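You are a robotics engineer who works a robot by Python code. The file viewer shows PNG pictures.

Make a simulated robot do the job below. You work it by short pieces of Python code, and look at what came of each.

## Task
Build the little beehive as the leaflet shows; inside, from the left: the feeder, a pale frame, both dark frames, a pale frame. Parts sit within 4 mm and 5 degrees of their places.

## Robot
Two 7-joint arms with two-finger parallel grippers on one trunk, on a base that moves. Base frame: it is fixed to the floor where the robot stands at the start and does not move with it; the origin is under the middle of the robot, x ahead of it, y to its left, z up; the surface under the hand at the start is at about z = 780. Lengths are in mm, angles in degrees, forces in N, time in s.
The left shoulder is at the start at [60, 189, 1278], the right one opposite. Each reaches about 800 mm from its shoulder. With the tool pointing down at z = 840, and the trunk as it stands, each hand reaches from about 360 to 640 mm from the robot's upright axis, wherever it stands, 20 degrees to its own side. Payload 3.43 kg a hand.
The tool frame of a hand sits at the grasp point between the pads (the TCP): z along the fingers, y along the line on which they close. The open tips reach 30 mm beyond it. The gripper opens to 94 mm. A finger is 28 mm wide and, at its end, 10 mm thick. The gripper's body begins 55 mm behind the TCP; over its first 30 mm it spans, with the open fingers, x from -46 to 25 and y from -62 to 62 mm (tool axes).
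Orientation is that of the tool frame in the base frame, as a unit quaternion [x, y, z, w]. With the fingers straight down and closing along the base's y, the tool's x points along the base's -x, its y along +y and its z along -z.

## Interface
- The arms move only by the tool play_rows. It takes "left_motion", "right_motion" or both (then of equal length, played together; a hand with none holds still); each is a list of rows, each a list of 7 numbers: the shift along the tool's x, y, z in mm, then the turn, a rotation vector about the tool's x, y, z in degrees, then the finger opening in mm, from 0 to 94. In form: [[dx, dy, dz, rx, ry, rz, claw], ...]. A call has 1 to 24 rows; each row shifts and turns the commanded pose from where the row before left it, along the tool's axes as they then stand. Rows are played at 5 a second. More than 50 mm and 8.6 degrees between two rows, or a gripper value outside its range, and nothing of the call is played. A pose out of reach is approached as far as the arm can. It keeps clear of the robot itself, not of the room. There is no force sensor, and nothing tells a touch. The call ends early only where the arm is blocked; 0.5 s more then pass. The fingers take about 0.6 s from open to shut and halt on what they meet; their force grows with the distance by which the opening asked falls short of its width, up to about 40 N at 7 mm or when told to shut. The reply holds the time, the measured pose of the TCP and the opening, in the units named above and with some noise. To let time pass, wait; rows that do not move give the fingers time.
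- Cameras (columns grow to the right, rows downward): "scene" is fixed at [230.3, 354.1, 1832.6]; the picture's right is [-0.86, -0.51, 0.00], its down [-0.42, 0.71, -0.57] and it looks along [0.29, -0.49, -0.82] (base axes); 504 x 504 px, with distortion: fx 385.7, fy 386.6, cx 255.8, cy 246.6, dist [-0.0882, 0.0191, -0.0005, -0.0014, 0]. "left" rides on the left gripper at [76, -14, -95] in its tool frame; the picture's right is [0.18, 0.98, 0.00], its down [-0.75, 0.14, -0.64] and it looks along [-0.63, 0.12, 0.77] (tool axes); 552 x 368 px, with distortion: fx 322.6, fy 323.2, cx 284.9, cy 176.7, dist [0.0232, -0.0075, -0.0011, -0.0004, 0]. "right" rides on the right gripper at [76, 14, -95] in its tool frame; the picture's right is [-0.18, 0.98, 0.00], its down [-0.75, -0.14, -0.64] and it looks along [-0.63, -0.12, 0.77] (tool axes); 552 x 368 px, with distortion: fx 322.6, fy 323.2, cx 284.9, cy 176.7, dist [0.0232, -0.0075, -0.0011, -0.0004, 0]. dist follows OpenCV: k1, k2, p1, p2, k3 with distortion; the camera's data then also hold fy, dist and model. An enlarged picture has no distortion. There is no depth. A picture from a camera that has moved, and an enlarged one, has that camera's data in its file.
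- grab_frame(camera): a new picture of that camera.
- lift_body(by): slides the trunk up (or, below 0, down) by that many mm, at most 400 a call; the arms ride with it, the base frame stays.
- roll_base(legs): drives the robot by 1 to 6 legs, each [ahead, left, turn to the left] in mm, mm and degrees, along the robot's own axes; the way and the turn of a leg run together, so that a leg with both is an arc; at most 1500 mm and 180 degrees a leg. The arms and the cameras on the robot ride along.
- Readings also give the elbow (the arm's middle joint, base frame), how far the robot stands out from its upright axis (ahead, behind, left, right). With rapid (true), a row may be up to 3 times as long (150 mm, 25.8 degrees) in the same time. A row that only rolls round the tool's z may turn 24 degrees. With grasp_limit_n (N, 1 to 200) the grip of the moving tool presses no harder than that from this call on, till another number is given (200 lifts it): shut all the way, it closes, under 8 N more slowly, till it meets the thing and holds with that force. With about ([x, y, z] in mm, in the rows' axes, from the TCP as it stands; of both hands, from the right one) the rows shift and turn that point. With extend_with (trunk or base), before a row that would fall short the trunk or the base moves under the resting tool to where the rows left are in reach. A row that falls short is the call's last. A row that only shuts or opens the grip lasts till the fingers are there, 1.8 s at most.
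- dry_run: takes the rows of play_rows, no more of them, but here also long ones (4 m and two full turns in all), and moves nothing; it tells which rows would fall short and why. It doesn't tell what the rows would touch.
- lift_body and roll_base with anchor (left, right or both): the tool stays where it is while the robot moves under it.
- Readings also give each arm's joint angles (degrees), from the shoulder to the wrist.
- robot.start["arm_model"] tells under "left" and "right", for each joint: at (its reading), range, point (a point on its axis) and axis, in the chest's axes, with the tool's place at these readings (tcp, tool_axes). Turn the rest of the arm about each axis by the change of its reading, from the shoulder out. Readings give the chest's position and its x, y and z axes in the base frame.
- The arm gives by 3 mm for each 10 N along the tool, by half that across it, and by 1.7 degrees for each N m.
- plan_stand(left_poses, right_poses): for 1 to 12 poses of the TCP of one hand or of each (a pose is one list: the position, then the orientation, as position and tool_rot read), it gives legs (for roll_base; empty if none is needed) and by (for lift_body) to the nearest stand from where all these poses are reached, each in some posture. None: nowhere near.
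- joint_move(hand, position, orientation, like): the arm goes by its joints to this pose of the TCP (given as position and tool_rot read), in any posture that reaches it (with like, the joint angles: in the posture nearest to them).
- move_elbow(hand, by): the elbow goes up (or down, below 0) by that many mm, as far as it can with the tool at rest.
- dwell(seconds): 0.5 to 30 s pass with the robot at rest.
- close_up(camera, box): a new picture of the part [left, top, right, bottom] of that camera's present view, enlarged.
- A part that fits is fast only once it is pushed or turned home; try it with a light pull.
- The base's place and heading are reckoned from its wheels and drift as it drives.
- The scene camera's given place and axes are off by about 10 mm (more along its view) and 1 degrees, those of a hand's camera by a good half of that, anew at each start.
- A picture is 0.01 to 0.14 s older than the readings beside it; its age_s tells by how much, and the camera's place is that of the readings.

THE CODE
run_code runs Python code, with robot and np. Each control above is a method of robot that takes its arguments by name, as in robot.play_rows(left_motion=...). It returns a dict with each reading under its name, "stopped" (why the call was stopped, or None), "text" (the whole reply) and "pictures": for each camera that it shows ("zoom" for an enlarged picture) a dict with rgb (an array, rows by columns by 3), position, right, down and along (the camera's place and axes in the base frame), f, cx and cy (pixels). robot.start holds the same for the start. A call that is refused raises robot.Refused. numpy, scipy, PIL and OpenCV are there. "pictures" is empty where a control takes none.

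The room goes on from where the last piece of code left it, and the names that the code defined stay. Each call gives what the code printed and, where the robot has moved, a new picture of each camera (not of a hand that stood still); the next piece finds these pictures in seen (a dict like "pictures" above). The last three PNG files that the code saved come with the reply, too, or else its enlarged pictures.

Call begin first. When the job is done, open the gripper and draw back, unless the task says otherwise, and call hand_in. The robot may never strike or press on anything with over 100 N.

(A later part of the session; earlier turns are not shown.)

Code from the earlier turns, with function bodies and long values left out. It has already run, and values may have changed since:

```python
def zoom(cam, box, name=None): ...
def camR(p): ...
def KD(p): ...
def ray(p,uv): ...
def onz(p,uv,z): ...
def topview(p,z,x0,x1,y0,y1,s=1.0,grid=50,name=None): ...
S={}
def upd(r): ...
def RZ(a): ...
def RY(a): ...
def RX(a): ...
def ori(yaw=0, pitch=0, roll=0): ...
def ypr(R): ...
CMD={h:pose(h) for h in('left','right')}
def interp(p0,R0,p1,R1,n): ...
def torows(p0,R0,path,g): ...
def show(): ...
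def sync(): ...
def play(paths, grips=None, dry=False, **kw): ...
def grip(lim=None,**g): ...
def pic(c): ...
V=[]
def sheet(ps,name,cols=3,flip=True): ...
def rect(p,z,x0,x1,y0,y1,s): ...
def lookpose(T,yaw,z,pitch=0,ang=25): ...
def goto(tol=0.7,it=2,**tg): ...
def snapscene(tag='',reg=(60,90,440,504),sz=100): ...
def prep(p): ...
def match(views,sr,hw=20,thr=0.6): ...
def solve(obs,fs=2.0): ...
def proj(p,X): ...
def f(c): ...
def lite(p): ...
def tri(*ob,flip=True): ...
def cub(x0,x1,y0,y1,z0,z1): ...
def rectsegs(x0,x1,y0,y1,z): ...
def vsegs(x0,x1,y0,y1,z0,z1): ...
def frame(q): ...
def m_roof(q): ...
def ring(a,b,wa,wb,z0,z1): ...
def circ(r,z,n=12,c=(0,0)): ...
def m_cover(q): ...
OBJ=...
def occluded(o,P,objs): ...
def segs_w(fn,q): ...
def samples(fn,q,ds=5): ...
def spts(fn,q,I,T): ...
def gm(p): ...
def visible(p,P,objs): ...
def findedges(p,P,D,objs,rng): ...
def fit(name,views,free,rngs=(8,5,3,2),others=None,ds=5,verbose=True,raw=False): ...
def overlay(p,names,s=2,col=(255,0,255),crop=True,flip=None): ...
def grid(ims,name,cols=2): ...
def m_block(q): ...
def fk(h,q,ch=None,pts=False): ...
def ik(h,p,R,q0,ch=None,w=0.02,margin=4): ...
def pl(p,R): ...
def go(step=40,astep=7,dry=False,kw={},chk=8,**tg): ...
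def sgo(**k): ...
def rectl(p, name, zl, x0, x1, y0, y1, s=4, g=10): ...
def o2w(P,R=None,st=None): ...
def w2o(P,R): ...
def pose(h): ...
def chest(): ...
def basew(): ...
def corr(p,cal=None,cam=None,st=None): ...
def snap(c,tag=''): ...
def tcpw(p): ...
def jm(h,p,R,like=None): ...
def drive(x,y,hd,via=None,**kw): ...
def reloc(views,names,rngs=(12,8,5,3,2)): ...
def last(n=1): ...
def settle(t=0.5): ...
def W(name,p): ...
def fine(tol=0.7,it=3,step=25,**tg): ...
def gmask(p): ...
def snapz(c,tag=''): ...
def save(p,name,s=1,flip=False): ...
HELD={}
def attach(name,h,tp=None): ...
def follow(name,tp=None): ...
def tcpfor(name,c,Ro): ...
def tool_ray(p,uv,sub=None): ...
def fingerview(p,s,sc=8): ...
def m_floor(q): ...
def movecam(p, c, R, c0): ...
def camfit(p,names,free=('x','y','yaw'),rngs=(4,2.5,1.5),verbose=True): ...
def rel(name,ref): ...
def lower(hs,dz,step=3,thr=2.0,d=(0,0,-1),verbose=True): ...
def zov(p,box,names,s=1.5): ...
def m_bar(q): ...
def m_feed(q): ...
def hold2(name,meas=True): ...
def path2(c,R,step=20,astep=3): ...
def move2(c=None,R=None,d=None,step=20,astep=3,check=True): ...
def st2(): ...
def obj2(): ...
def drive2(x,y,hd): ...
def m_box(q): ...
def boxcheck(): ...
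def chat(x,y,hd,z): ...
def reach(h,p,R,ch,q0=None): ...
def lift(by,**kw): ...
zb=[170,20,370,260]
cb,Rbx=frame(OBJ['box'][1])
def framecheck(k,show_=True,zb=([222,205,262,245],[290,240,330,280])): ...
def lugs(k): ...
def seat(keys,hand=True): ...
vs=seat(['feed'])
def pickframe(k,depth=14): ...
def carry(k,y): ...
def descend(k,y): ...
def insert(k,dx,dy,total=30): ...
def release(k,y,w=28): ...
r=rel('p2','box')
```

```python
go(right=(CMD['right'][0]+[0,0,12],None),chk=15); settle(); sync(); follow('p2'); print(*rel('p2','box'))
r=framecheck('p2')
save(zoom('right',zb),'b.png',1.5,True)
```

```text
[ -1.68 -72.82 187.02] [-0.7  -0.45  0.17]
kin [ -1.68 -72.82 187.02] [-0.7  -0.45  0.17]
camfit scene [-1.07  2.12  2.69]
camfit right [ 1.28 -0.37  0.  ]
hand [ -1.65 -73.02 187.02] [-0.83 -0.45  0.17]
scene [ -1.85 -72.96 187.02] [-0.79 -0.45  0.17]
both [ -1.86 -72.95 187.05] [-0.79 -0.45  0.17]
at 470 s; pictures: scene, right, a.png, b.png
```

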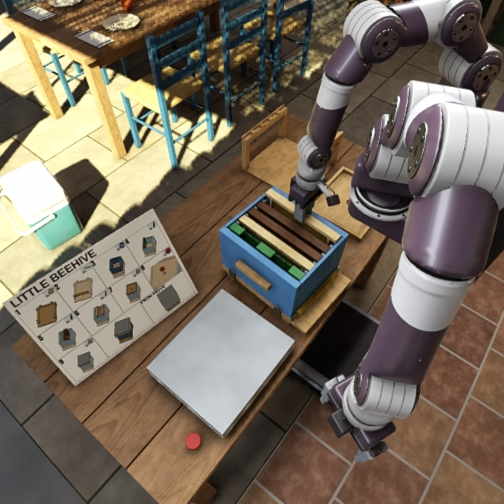

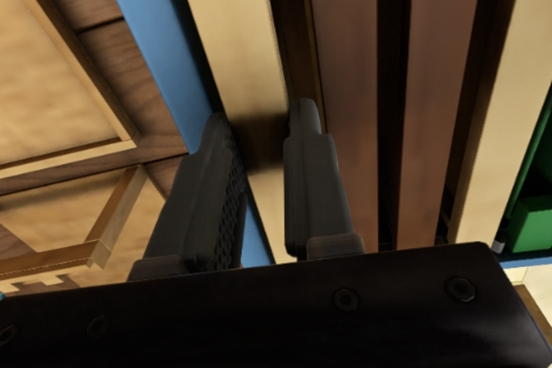

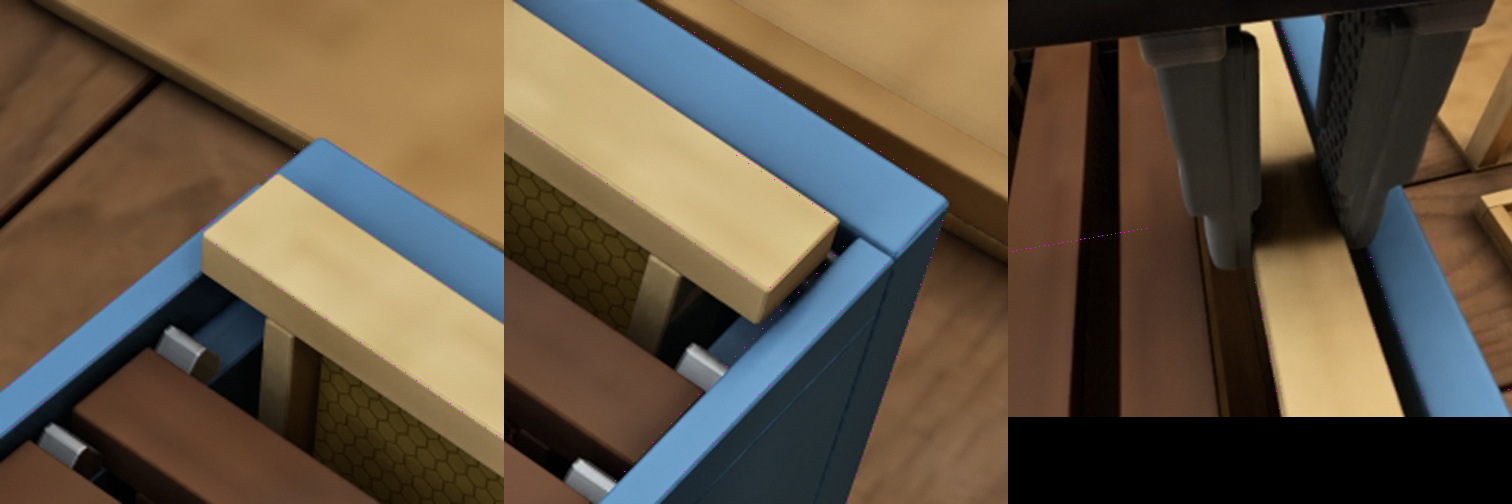

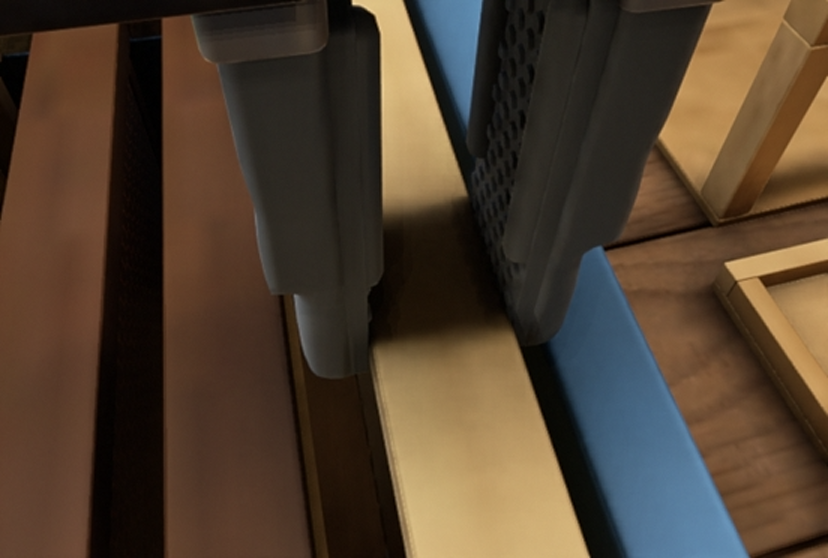

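```python
go(right=(CMD['right'][0]+Rbx.apply([0.3,0.5,-2]),RZ(0.6)*CMD['right'][1])); follow('p2'); print(*rel('p2','box'))
ok=lower(['right'],18,3,thr=2.3); follow('p2'); print(*rel('p2','box'))
grid(lugs('p2'),'a.png')
```

```text
[  0.09 -71.87 185.62] [-0.13 -0.58  0.06]
3.0 ('r', array([ 488.5, -336.3, 1027.1]), array([-0.6,  0.5,  1.5]), array([-0.2,  0. , -0. ]))
6.0 ('r', array([ 488.6, -336.2, 1026.8]), array([-0.5,  0.6,  4.2]), array([-0.6,  0.3, -0. ]))
contact
[ -0.61 -71.54 183.79] [-0.13 -0.28 -0.43]
at 472 s; pictures: scene, right, a.png
```

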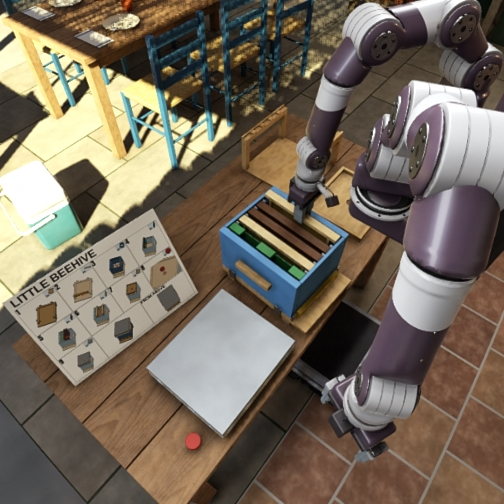

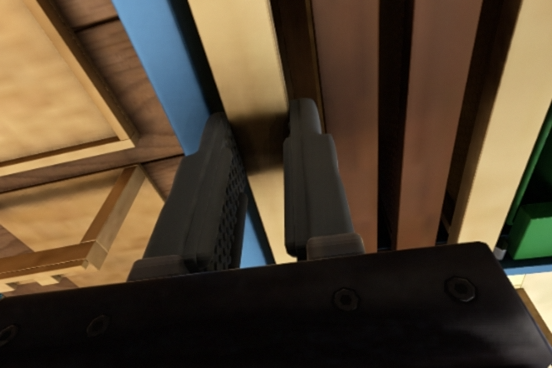

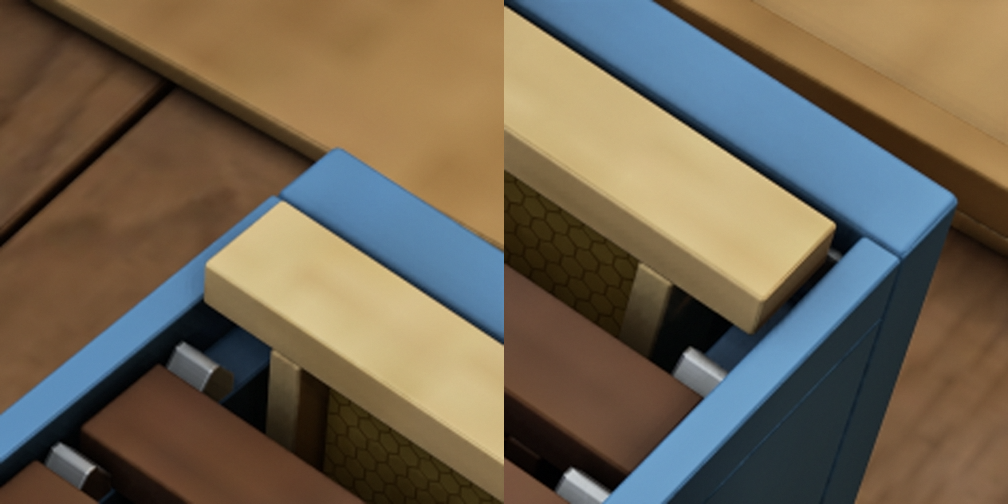

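```python
go(right=(CMD['right'][0]+Rbx.apply([0,0,4.5]),None)); follow('p2'); print(*rel('p2','box'))
go(right=(CMD['right'][0]+Rbx.apply([-0.3,-1.5,0]),None)); settle(); follow('p2'); print(*rel('p2','box'))
r=framecheck('p2')
```

```text
[ -2.07 -72.3  183.92] [-0.13 -0.58  0.06]
[ -0.05 -72.72 185.22] [-0.13 -0.58  0.06]
kin [ -0.05 -72.72 185.22] [-0.13 -0.58  0.06]
camfit scene [-0.97  2.16  2.69]
camfit right [ 2.06 -1.39  0.  ]
hand [  0.01 -73.06 185.22] [-0.17 -0.58  0.06]
scene [  0.25 -72.46 185.22] [-0.21 -0.58  0.06]
both [  0.96 -73.34 184.06] [-0.22 -0.58  0.06]
at 474 s; pictures: scene, a.png
```

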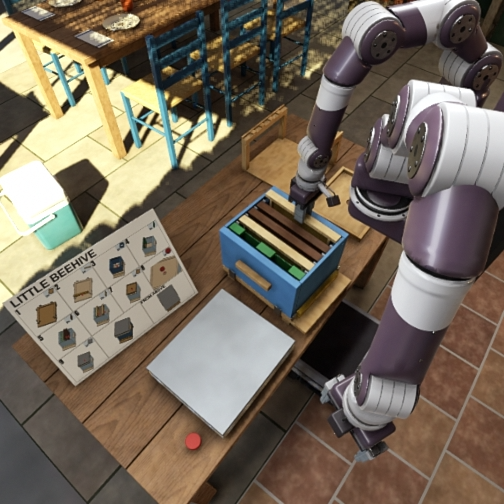

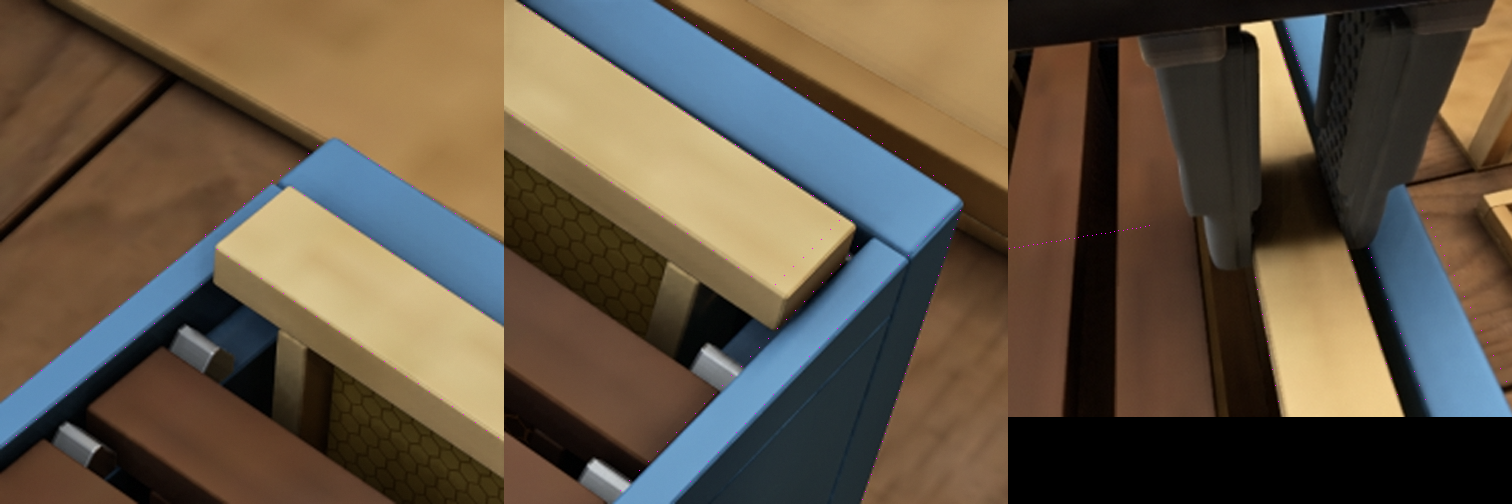

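```python
go(right=(CMD['right'][0]+Rbx.apply([0.4,0,-1.5]),None)); settle()
release('p2',-74,31)
for k in('feed','p1','d1','d2'): pass
vs=seat(['feed','p1','d1','d2','p2'],hand=False)
save(zov(vs[0],[215,180,355,320],['box'],1.8),'c.png')
```

```text
31.4 [1.19 0.48 1.7 ]
SHORT right 28.3 0.3 time_s: 478.2
left_position: [172.2, 131.5, 1150.4]
left_tool_rot: [-0.488, 0.873, -0.001, 0.004]
left_grip_width: 94.0
left_joint angles: [114.6, 38.2, 15.6, 102.8, 0.9, 23.4, -50.3]
left_elbow: [212.9, -4.7, 1590.7]
right_position: [477.9, -344.1, 1096.8]
right_tool_rot: [0.097, 0.995, -0.003, 0.005]
right_grip_width: 31.3
right_joint angles: [-55.8, 34.2, 35.5, 95.0, -2.1, 15.1, 62.2]
right_elb
Traceback (most recent call last):
  File "code88", line 3, in <module>
    release('p2',-74,31)
    ~~~~~~~^^^^^^^^^^^^^
  File "code72", line 15, in release
    go(right=(CMD['right'][0]+[0,0,70],None)); grip(right=94); settle()
    ~~^^^^^^^^^^^^^^^^^^^^^^^^^^^^^^^^^^^^^^^
  File "code22", line 15, in go
    print('SHORT',h,round(e,1),round(a,1),r['text'][:400]); sync(); raise RuntimeError('short')
                                                                    ^^^^^^^^^^^^^^^^^^^^^^^^^^^
RuntimeError: short
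at 478 s; pictures: scene, right, a.png
```

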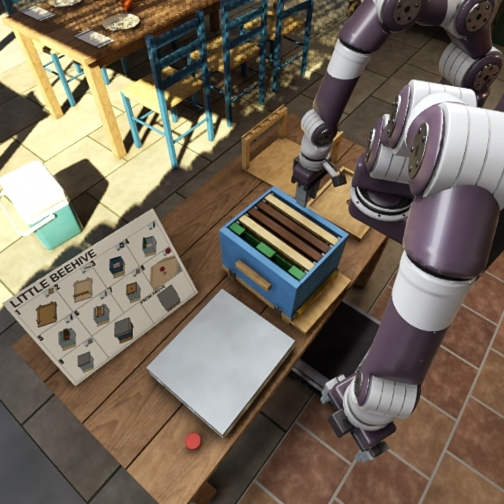

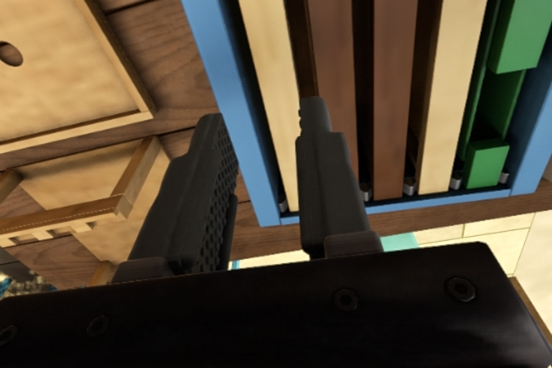

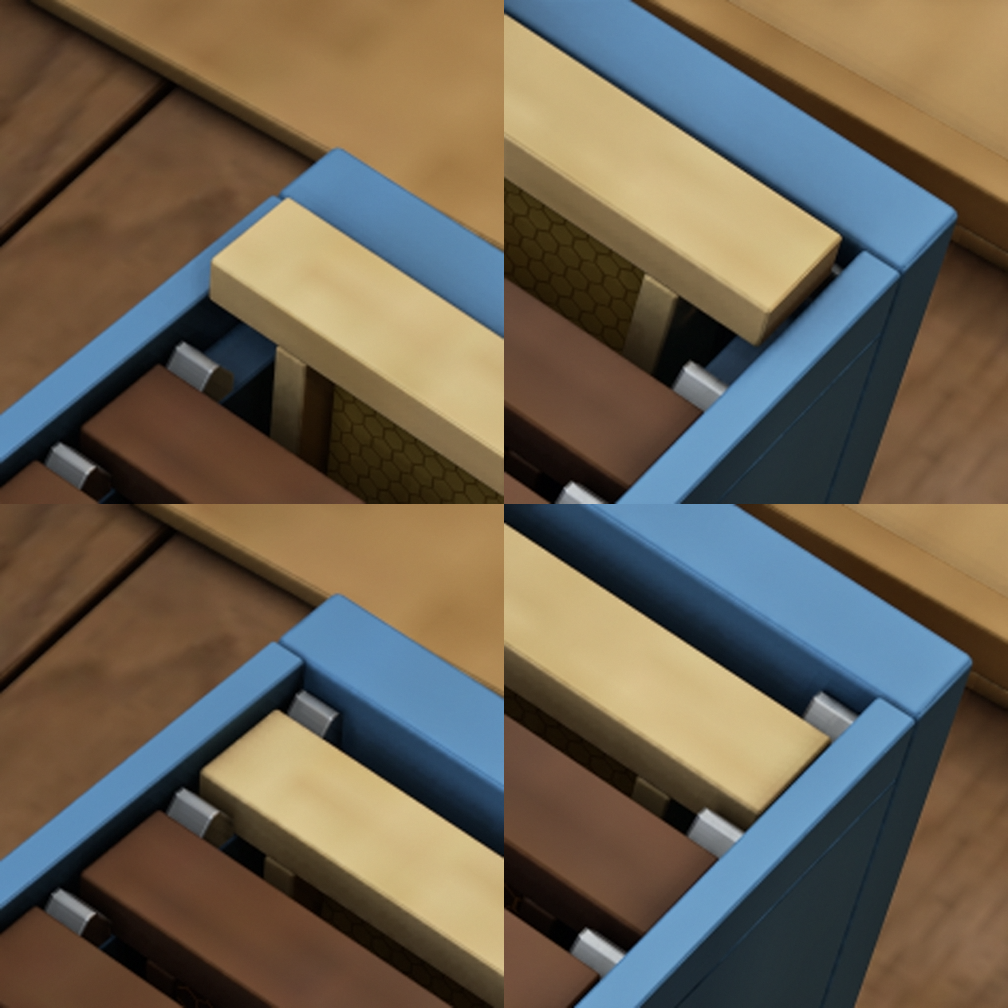

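```python
sync(); sgo(right=([540,-440,1100],ori(0))); grip(right=94)
sgo(right=([520,-440,1120],ori(75))); settle()
vs=seat(['feed','p1','d1','d2','p2'])
grid([zov(vs[0],[215,180,355,320],['box'],1.8),overlay(vs[1],['box'],1.5)],'c.png'); show()
```

```text
camfit scene [-2.07  2.25  3.51]
camfit right [ 0.2  -1.11  0.  ]
feed [ -1.92  77.75 169.85] [-0.15  0.    0.  ]
p1 [  0.97  35.53 163.42] [-0.13  0.    0.  ]
d1 [  0.2   -0.67 164.76] [-0.15  0.    0.  ]
d2 [  0.26 -37.4  163.32] [-0.13  0.    0.  ]
p2 [  1.44 -74.41 163.32] [-0.11  0.    0.  ]
left [ 170.6  132.3 1150.5] [59.53  0.34 -0.32] g 94.0 j [114.5, 38.2, 15.6, 102.7, 0.9, 23.4, -50.2] err [ 0.1 -0.3  0.1]
right [ 520.7 -442.2 1119.9] [75.18  0.18 -0.14] g 94.0 j [-37.8, 24.4, 39.8, 104.3, 1.2, 11.4, -44.1] err [ 0.7 -2.2 -0.1]
t 483.0 base [206.6, -421.7, -6.6] chest [207.8, -417.5, 1399.8]
at 483 s; pictures: scene, right, c.png
```

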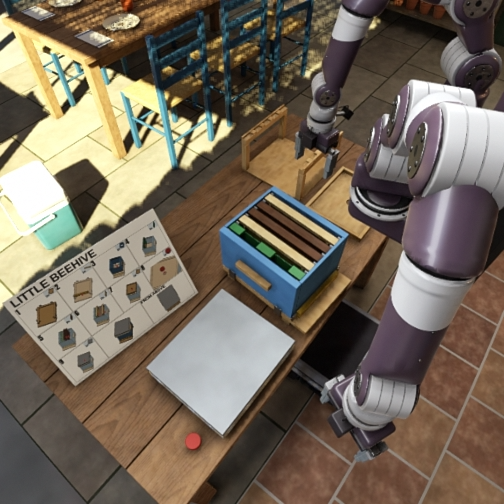

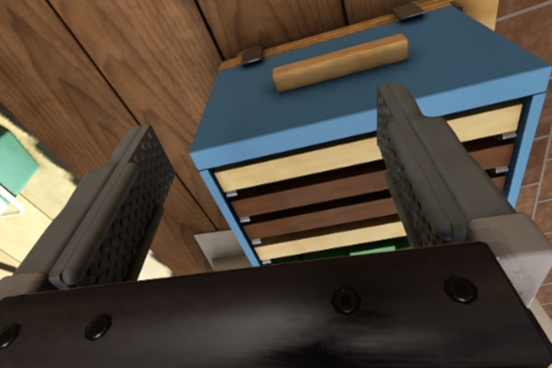

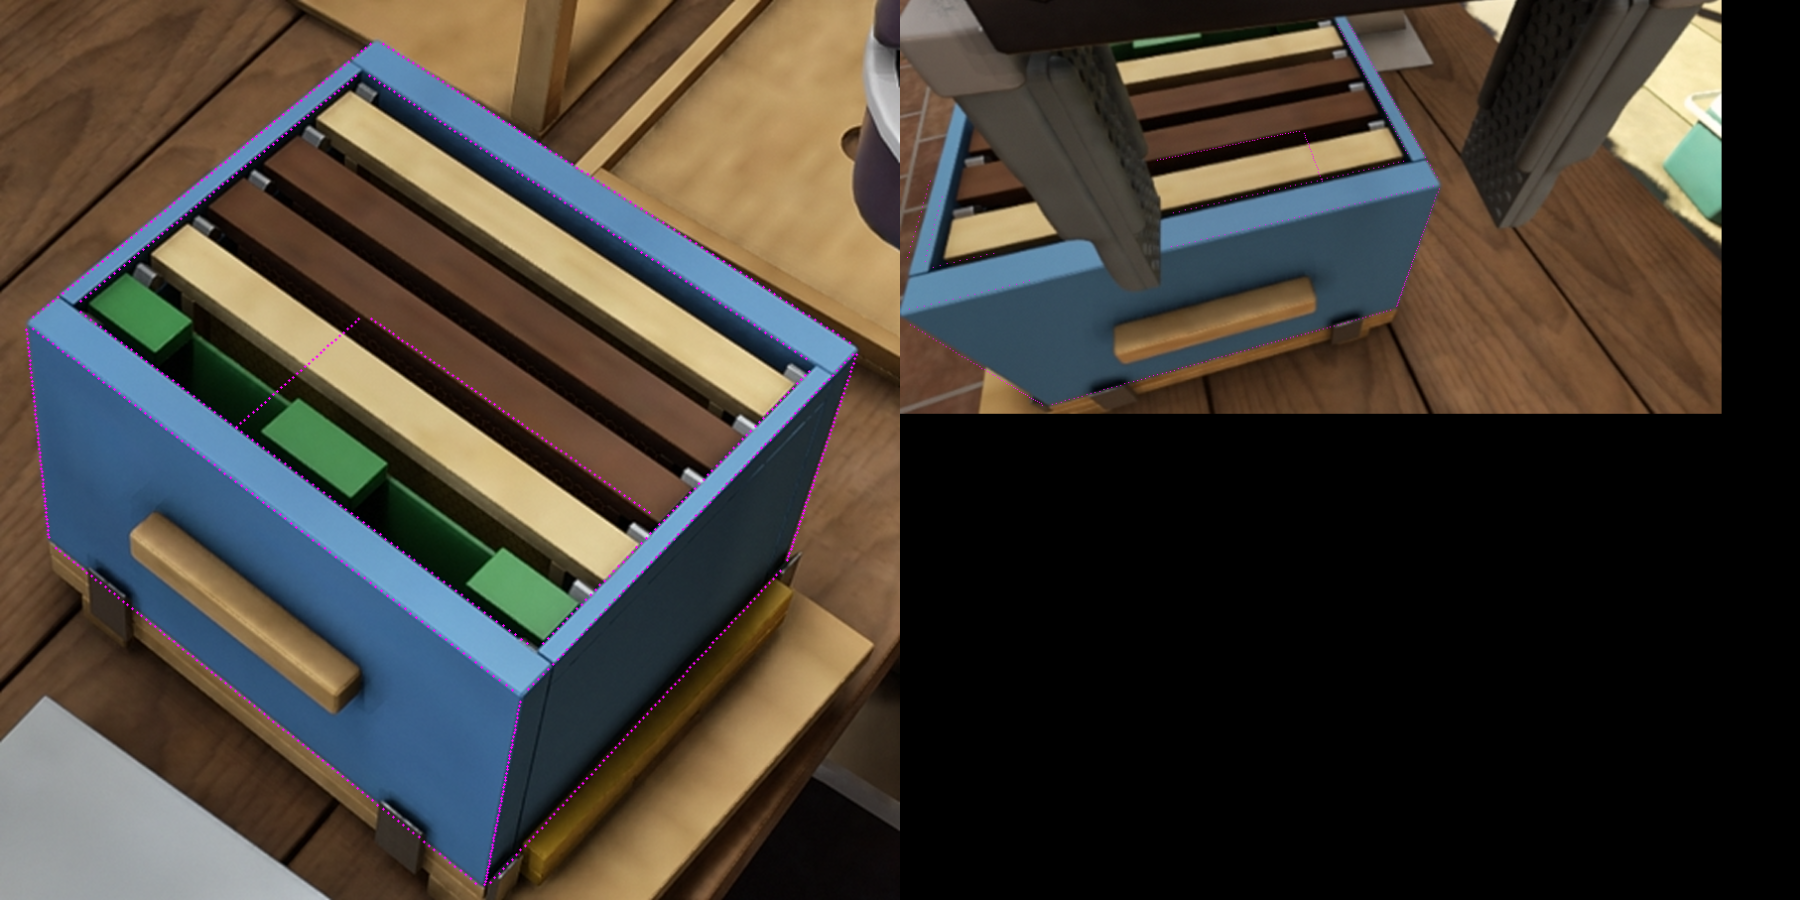

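```python
sgo(right=([590,-480,1180],ori(0)))
drive(20,-400,-6); lift(1335-S['chest position'][2])
sgo(right=(W('box',[-110,55,300]),ori(-10))); settle(); snapz('right')
c=W('box',[0,74,165]); OBJ['feed'][1].update(x=c[0],y=c[1],z=c[2])
i1=len(V)-1
sgo(right=(W('box',[0,40,290]),ori(-10))); settle(); snapz('right'); i2=len(V)-1
sgo(right=([300,-640,1030],ori(-6))); settle(); snapz('right')
reloc(last(3),['floor','cover','box'])
vs=[camfit(i,['box'],free=('x','y','yaw')) for i in(i1,i2)]
s=snapscene(reg=(210,170,360,330),sz=84); vs.append(camfit(len(V)-1,['box'],free=('x','y','z','yaw')))
for k in ['feed','p1','d1','d2','p2']:
    fit(k,vs,['x','y','yaw','z','ry'],rngs=(2.5,1.5),ds=3,verbose=False); print(k,*rel(k,'box'))
grid([overlay(v,['box','feed','p1','d1','d2','p2'],1.5) for v in vs[:2]]+[overlay(len(V)-2,['cover'],1.5)],'a.png')
```

```text
base [  22.97 -398.57   -6.38] [431.0, 263.0, 595.0, 274.0]
chest [14.4, -393.4, 1334.8] [-907.0, 83.0]
right hand would fall short: row 9, 12, 14, 16, 18, 20 (row 9: joint 3, 6 at its end (1 is at the shoulder); short by 7.0 mm and 1.0 degrees; no clear posture reaches the last pose from here; it does with the base 100.0 mm ahead and 0.0 to the left; it does with the tool turned by [15.0, -3.0, 0.0] degrees about the base axes; with extend_with the robot looks for a place from which the rows are in reach)
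Traceback (most recent call last):
  File "code90", line 7, in <module>
    sgo(right=(W('box',[0,40,290]),ori(-10))); settle(); snapz('right'); i2=len(V)-1
    ~~~^^^^^^^^^^^^^^^^^^^^^^^^^^^^^^^^^^^^^^
  File "code22", line 19, in sgo
    if 'every row' not in d['text']: print(d['text']); raise RuntimeError('reach')
                                                       ^^^^^^^^^^^^^^^^^^^^^^^^^^^
RuntimeError: reach
at 492 s; pictures: scene, right, left, 1289_zoom.png, 1290_zoom.png, 1291_zoom.png
```

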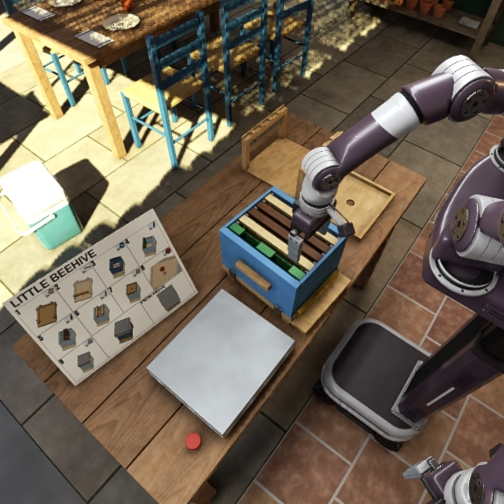

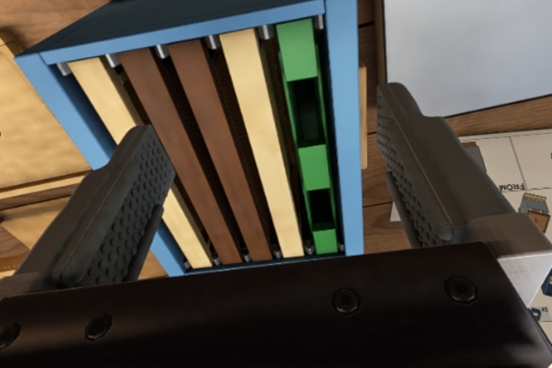

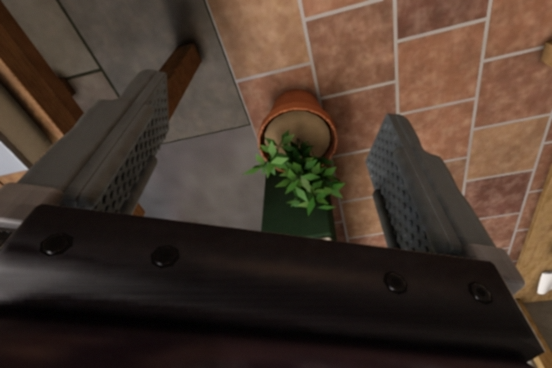

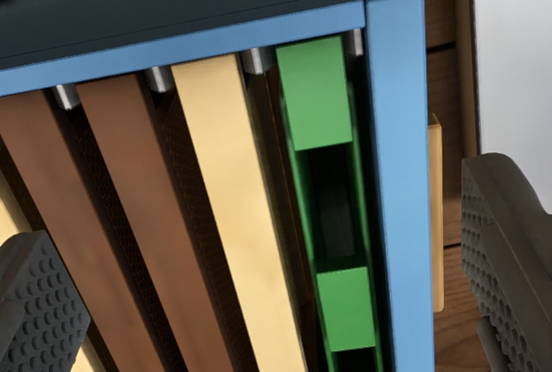

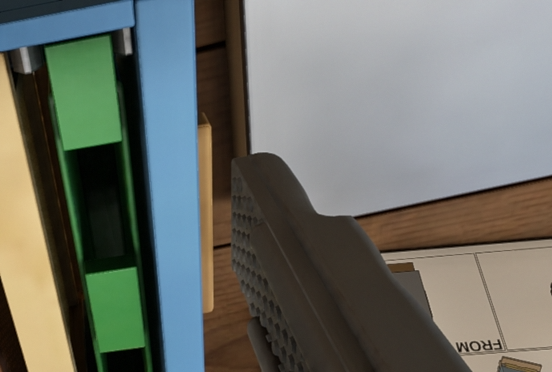

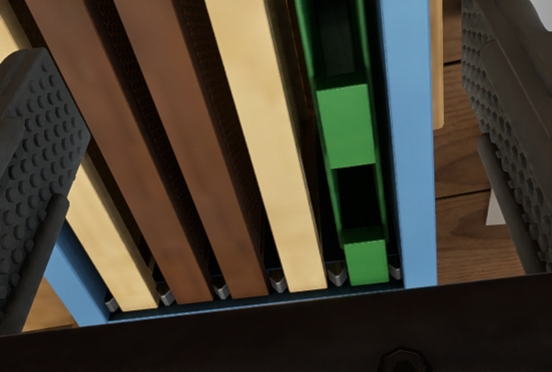

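```python
sgo(right=([340,-500,1110],ori(-6)))
sgo(right=([290,-660,1030],ori(-6))); settle(); snapz('right')
reloc(last(2),['floor','cover','box'])
vs=[camfit(i1,['box'],free=('x','y','yaw'))]
s=snapscene(reg=(210,170,360,330),sz=84); vs.append(camfit(len(V)-1,['box'],free=('x','y','z','yaw')))
for k in ['feed','p1','d1','d2','p2']:
    fit(k,vs,['x','y','yaw','z','ry'],rngs=(2.5,1.5),ds=3,verbose=False); print(k,*rel(k,'box'))
fit('cover',[len(V)-2],['x','y','yaw'],rngs=(3,2))
grid([overlay(v,['box','feed','p1','d1','d2','p2'],1.5) for v in vs[:1]]+[overlay(len(V)-2,['cover'],1.5)],'a.png')
ch=chest()
Rg=ori(83.4-180)
for p,R in[(W('cover',[0,109,37]),Rg),(W('cover',[0,109,280]),Rg),(W('box',[0,-109,207]),ori(-10)),(W('box',[0,-109,250]),ori(-10))]: print(p,reach('right',p,R,ch))
```

```text
_all {'x': 468.3, 'y': -438.7, 'z': 0.0, 'yaw': 0.0}
   [(363, 0.7), (306, 0.5)]
OFF [1.84 0.72 0.84] base [  22.08 -395.72   -6.66]
camfit right [-0.9  -0.29  0.  ]
camfit scene [-1.81  2.3   3.45]
feed [  0.22  74.76 164.43] [-0.06 -0.31  0.  ]
p1 [  0.36  36.48 165.02] [-0.09 -0.12  0.  ]
d1 [ -0.24  -0.27 165.36] [ 0.  -0.3  0. ]
d2 [ -1.01 -35.26 166.31] [-0.22  0.1  -0.  ]
p2 [ -1.91 -68.73 170.91] [-0.71  0.7   0.  ]
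cover {'x': 434.6, 'y': -666.4, 'z': 778.7, 'yaw': 82.9, 'L': 269.5, 'W': 230.1, 'h': 21.1, 'w': 12.0, 'r': 15.3, 'hb': 5.5}
   [(306, 0.3)]
[ 326.39 -653.01  815.68] (array([  7.6,  79.6,  22.8,  90.8,  -0.4, -13.1,  82.8]), 0.1)
[ 326.39 -653.01 1058.68] (array([  7.7,  38.9,   9.6, 131.6,  82.4,   0.1,  -0.1]), 0.0)
[ 485.42 -372.18 1031.88] (array([-33.1,  61.9,   2.4,  82.2,   0.3,  33.5,  36.3]), 0.0)
[ 485.42 -372.18 1074.88] (array([-33.1,  56.4,   1.3,  85. ,   0.2,  37.3,  36.3]), 0.0)
at 496 s; pictures: scene, right, a.png
```

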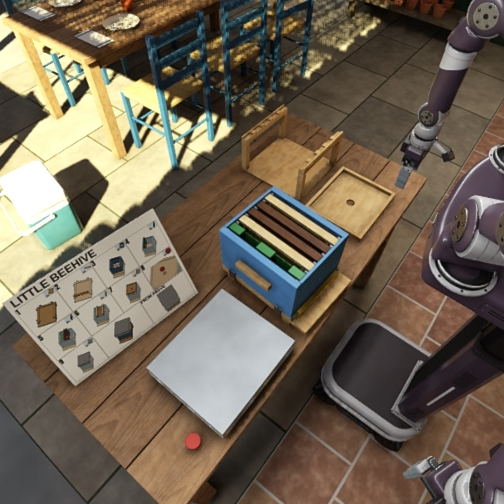

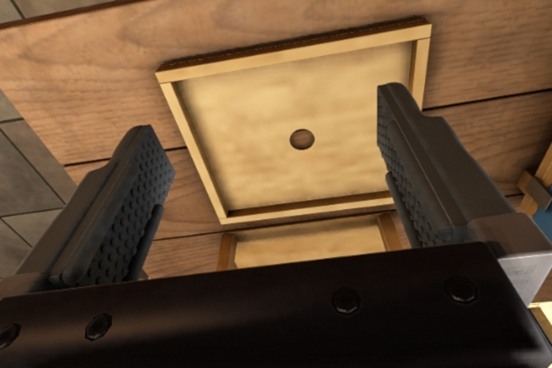

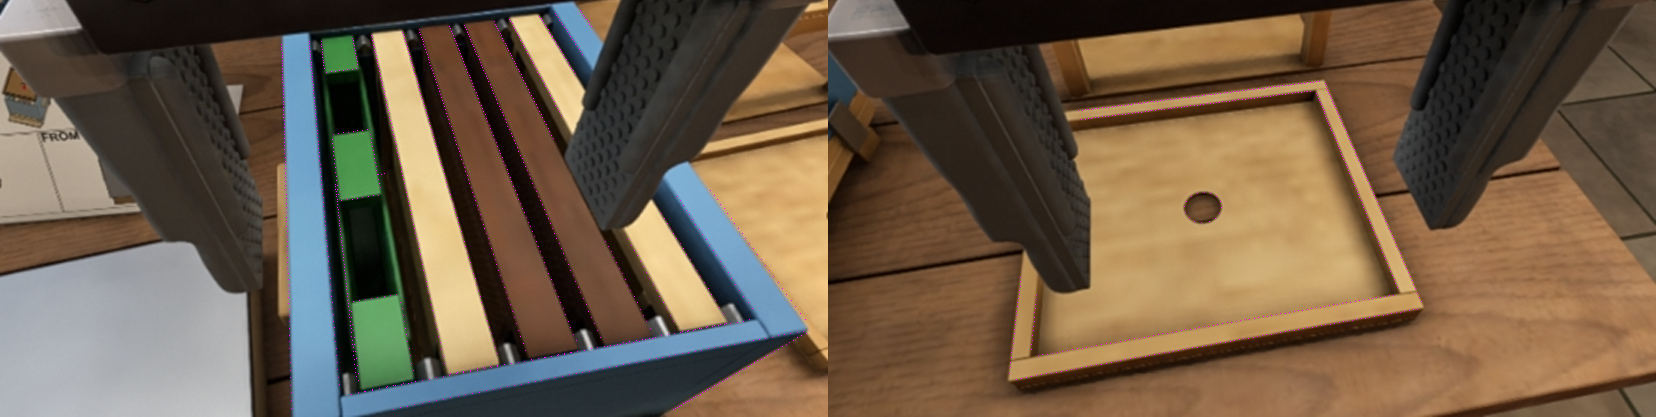

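```python
for k,y in(('feed',74.5),('p1',36.7),('d1',0),('d2',-37),('p2',-74.4)):
    c=W('box',[0,y,164.7]); OBJ[k][1].update(x=c[0],y=c[1],z=c[2],yaw=-10.1,rx=0,ry=0)
OBJ['cover'][1].update(L=270,W=230,yaw=83.2)
Rg=ori(83.2-180)
sgo(right=(W('cover',[0,109,150]),Rg)); grip(right=34)
fine(right=(W('cover',[0,109,62]),Rg),it=1); snapz('right')
q0=dict(OBJ['cover'][1]); fit('cover',last(1),['x','y','yaw'],rngs=(3,2,1.5),ds=3)
a=[overlay(len(V)-1,['cover'],1.5)]
Rg=ori(OBJ['cover'][1]['yaw']-180)
fine(right=(W('cover',[0,109,41]),Rg),it=2,step=10)
lower(['right'],9,1.5,thr=1.8); print(pose('right')[0]-W('cover',[0,109,0])); snapz('right')
grid(a+[overlay(len(V)-1,['cover'],1.5)],'a.png')
```

```text
fine 0 {'right': (array([0.07, 0.11, 1.12]), array([-0.08,  0.09, -0.15]))}
cover {'x': 433.9, 'y': -667.2, 'z': 778.7, 'yaw': 83.0, 'L': 270.0, 'W': 230.0, 'h': 21.1, 'w': 12.0, 'r': 15.3, 'hb': 5.5}
   [(118, 0.2)]
fine 1 {'right': (array([-0.9 ,  0.65, -1.38]), array([-0.08,  0.09,  0.1 ]))}
1.5 ('r', array([ 325.4, -653.2,  816.8]), array([0.6, 0. , 0. ]), array([0., 0., 0.]))
3.0 ('r', array([ 326. , -653.8,  816.4]), array([ 1.2, -0.6,  1.1]), array([0., 0., 0.]))
4.5 ('r', array([ 325.9, -653.8,  815.9]), array([ 1.1, -0.6,  2.1]), array([-0. , -0.3,  0.2]))
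contact
[ 0.21  0.07 37.22]
at 506 s; pictures: scene, right, a.png
```

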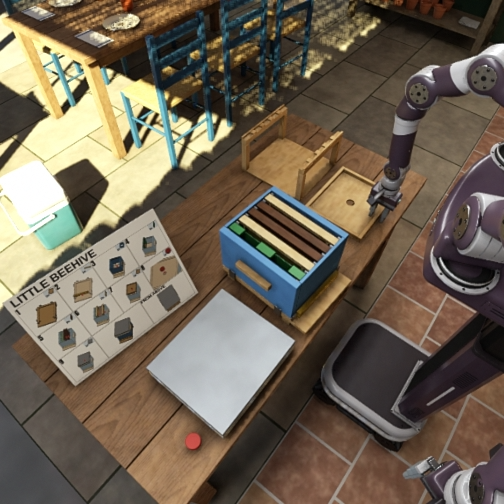

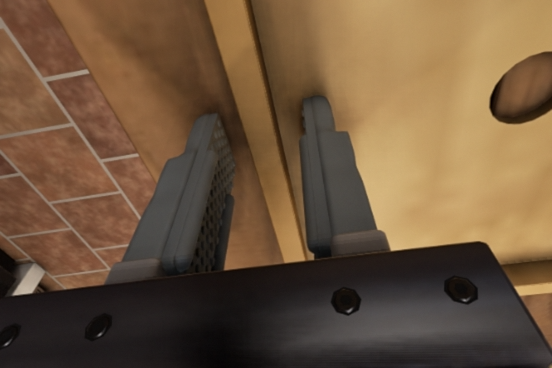

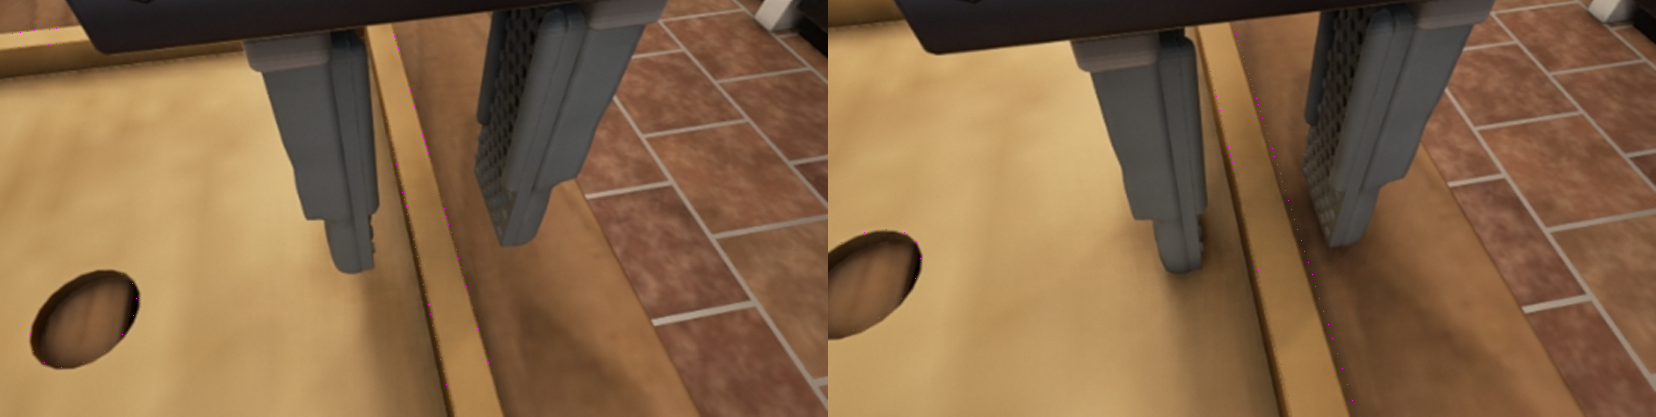

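```python
go(right=(CMD['right'][0]+[0,0,2.2],None)); print(pose('right')[0])
grip(right=0,lim=200); settle(); sync(); print(pose('right')[0]-W('cover',[0,109,0]),S['right_grip_width'])
attach('cover','right')
go(right=(CMD['right'][0]+[0,0,25],None),step=5); settle(1); follow('cover')
def covfit(reg,hand=True,rngs=(8,5,3,2),extra=[]):
    snapz('right'); s=snapscene(reg=reg,sz=84); n=len(V)
    ps=camfit(n-1,['box','floor','roof'],verbose=False)
    fit('cover',[n-2,ps]+extra,['x','y','z','yaw','rx','ry'],rngs=rngs); return ps
ps=covfit((300,150,400,250)); a=[overlay(len(V)-2,['cover'],1.5)]
settle(4); ps=covfit((300,150,400,250),rngs=(3,2)); show()
grid(a+[overlay(len(V)-2,['cover'],1.5),zov(ps,[295,150,405,250],['cover'],1.5)],'a.png')
```

```text
[ 326.71 -654.17  816.7 ]
[ 1.22 -0.22 38.22] 11.4
cover {'x': 434.6, 'y': -667.6, 'z': 799.9, 'yaw': 83.6, 'L': 270.0, 'W': 230.0, 'h': 21.1, 'w': 12.0, 'r': 15.3, 'hb': 5.5, 'ry': -0.3, 'rx': -0.0}
   [(22, 0.1), (341, 0.1)]
cover {'x': 434.6, 'y': -667.6, 'z': 799.8, 'yaw': 83.6, 'L': 270.0, 'W': 230.0, 'h': 21.1, 'w': 12.0, 'r': 15.3, 'hb': 5.5, 'ry': -0.3, 'rx': -0.0}
   [(23, 0.1), (338, 0.1)]
left [ -14.   156.  1085.1] [58.49  0.19 -0.37] g 94.0 j [114.5, 39.9, 13.8, 103.5, 0.9, 22.8, -50.2] err [ 0.2 -0.1  0.1]
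right [ 325.  -653.8  841.3] [-96.7   -0.09   0.08] g 11.4 j [7.4, 63.0, 49.2, 76.0, -1.0, -8.3, 83.8] err [-1.9  0.3 -0.6]
t 514.7 base [14.5, -396.7, -7.5] chest [14.7, -393.9, 1337.0]
at 515 s; pictures: scene, right, a.png
```

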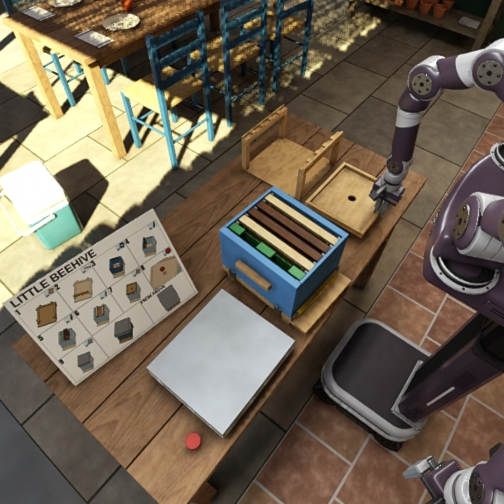

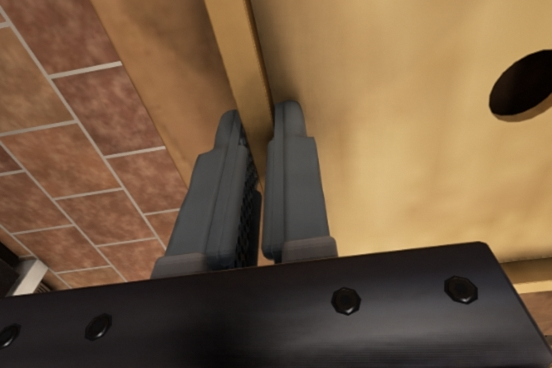

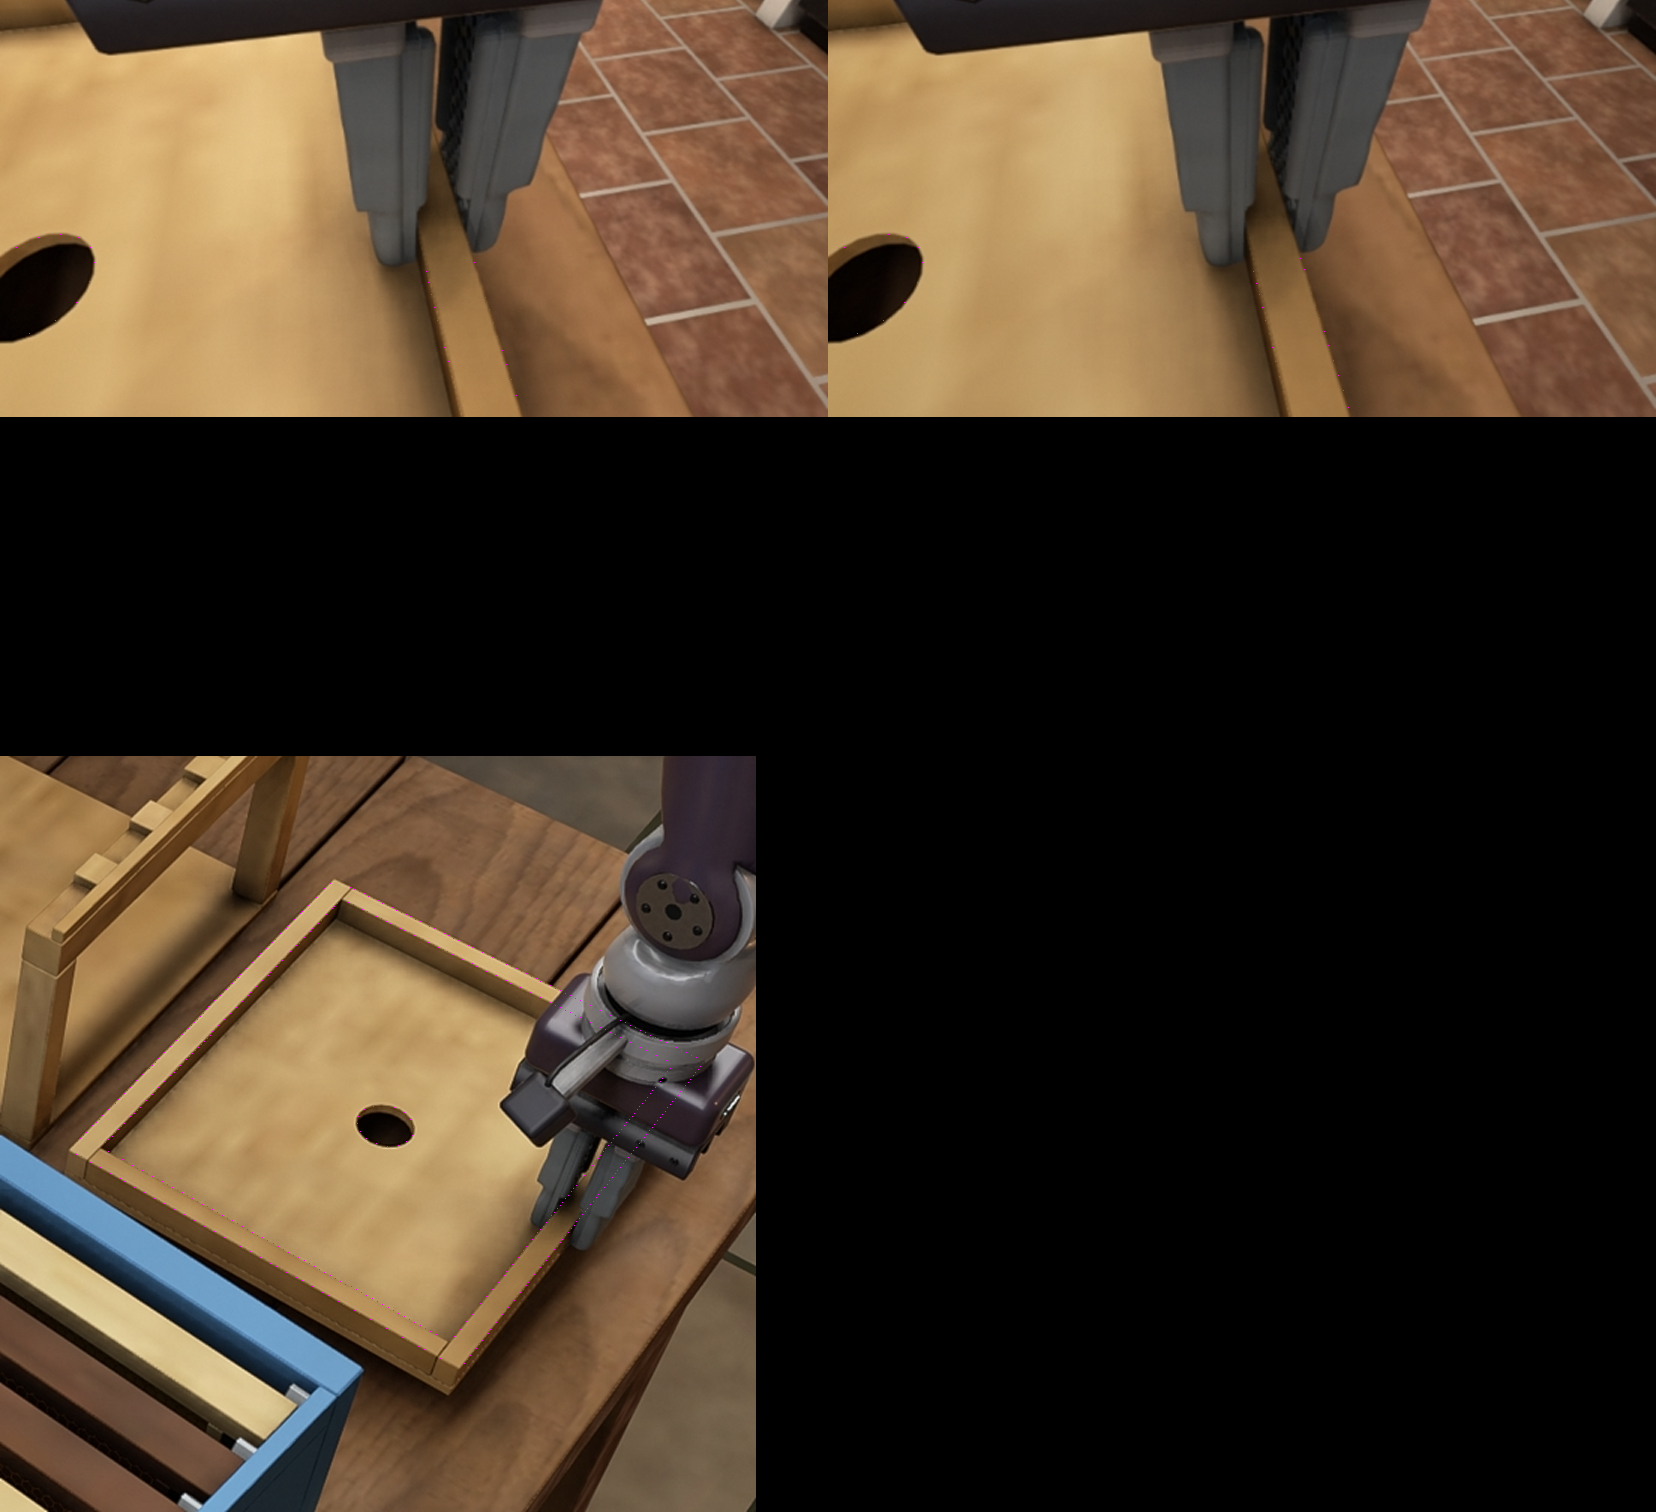

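```python
sgo(right=([335,-653,1070],None),step=14); print(S['right_grip_width'],S['right_joint angles'])
Rcov=Rbx*RZ(180)
tp=tcpfor('cover',W('box',[0,0,170+30]),Rcov); print(tp[0],ypr(tp[1]))
sgo(right=([420,-560,1068],ori(-40)),step=14,astep=3); print(S['right_grip_width'])
sgo(right=tp,step=14,astep=3); settle(); follow('cover'); print(*rel('cover','box'))
sync(); tp=tcpfor('cover',W('box',[0,0,170+12]),Rcov); go(right=tp,step=6); settle(); follow('cover'); print(*rel('cover','box'))
def covcheck():
    follow('cover') if 'cover' in HELD else None; print('kin',*rel('cover','box'))
    snapz('right'); s=snapscene(reg=(210,170,360,330),sz=84); n=len(V)
    ps=camfit(n-1,['box','floor'],free=('x','y','z','yaw'))
    fit('cover',[ps],['x','y','yaw'],rngs=(4,3,2,1.5),verbose=False); print('scene',*rel('cover','box'))
    ims=[]
    for P in([135,115,175],[-135,115,175],[-135,-115,175]):
        u,v=proj(ps,W('box',P))[0]; ims.append(zoom('scene',[int(u-16),int(v-16),int(u+16),int(v+16)])['rgb'])
    grid(ims,'a.png',3); return ps
ps=covcheck()
```

```text
11.4 [6.9, 25.9, 31.7, 118.1, 2.2, 4.2, 81.1]
[ 485.7  -370.98 1063.1 ] [-9.91  0.25 -0.06]
11.4
[ -2.55   0.97 200.7 ] [-179.91    0.08   -0.21]
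[ -0.8   -1.75 183.8 ] [-179.91    0.08   -0.21]
kin [ -0.8   -1.75 183.8 ] [-179.91    0.08   -0.21]
camfit scene [-0.47  2.41 -0.78]
scene [ -3.3   -3.36 183.8 ] [-179.42    0.08   -0.21]
at 529 s; pictures: scene, right, a.png
```

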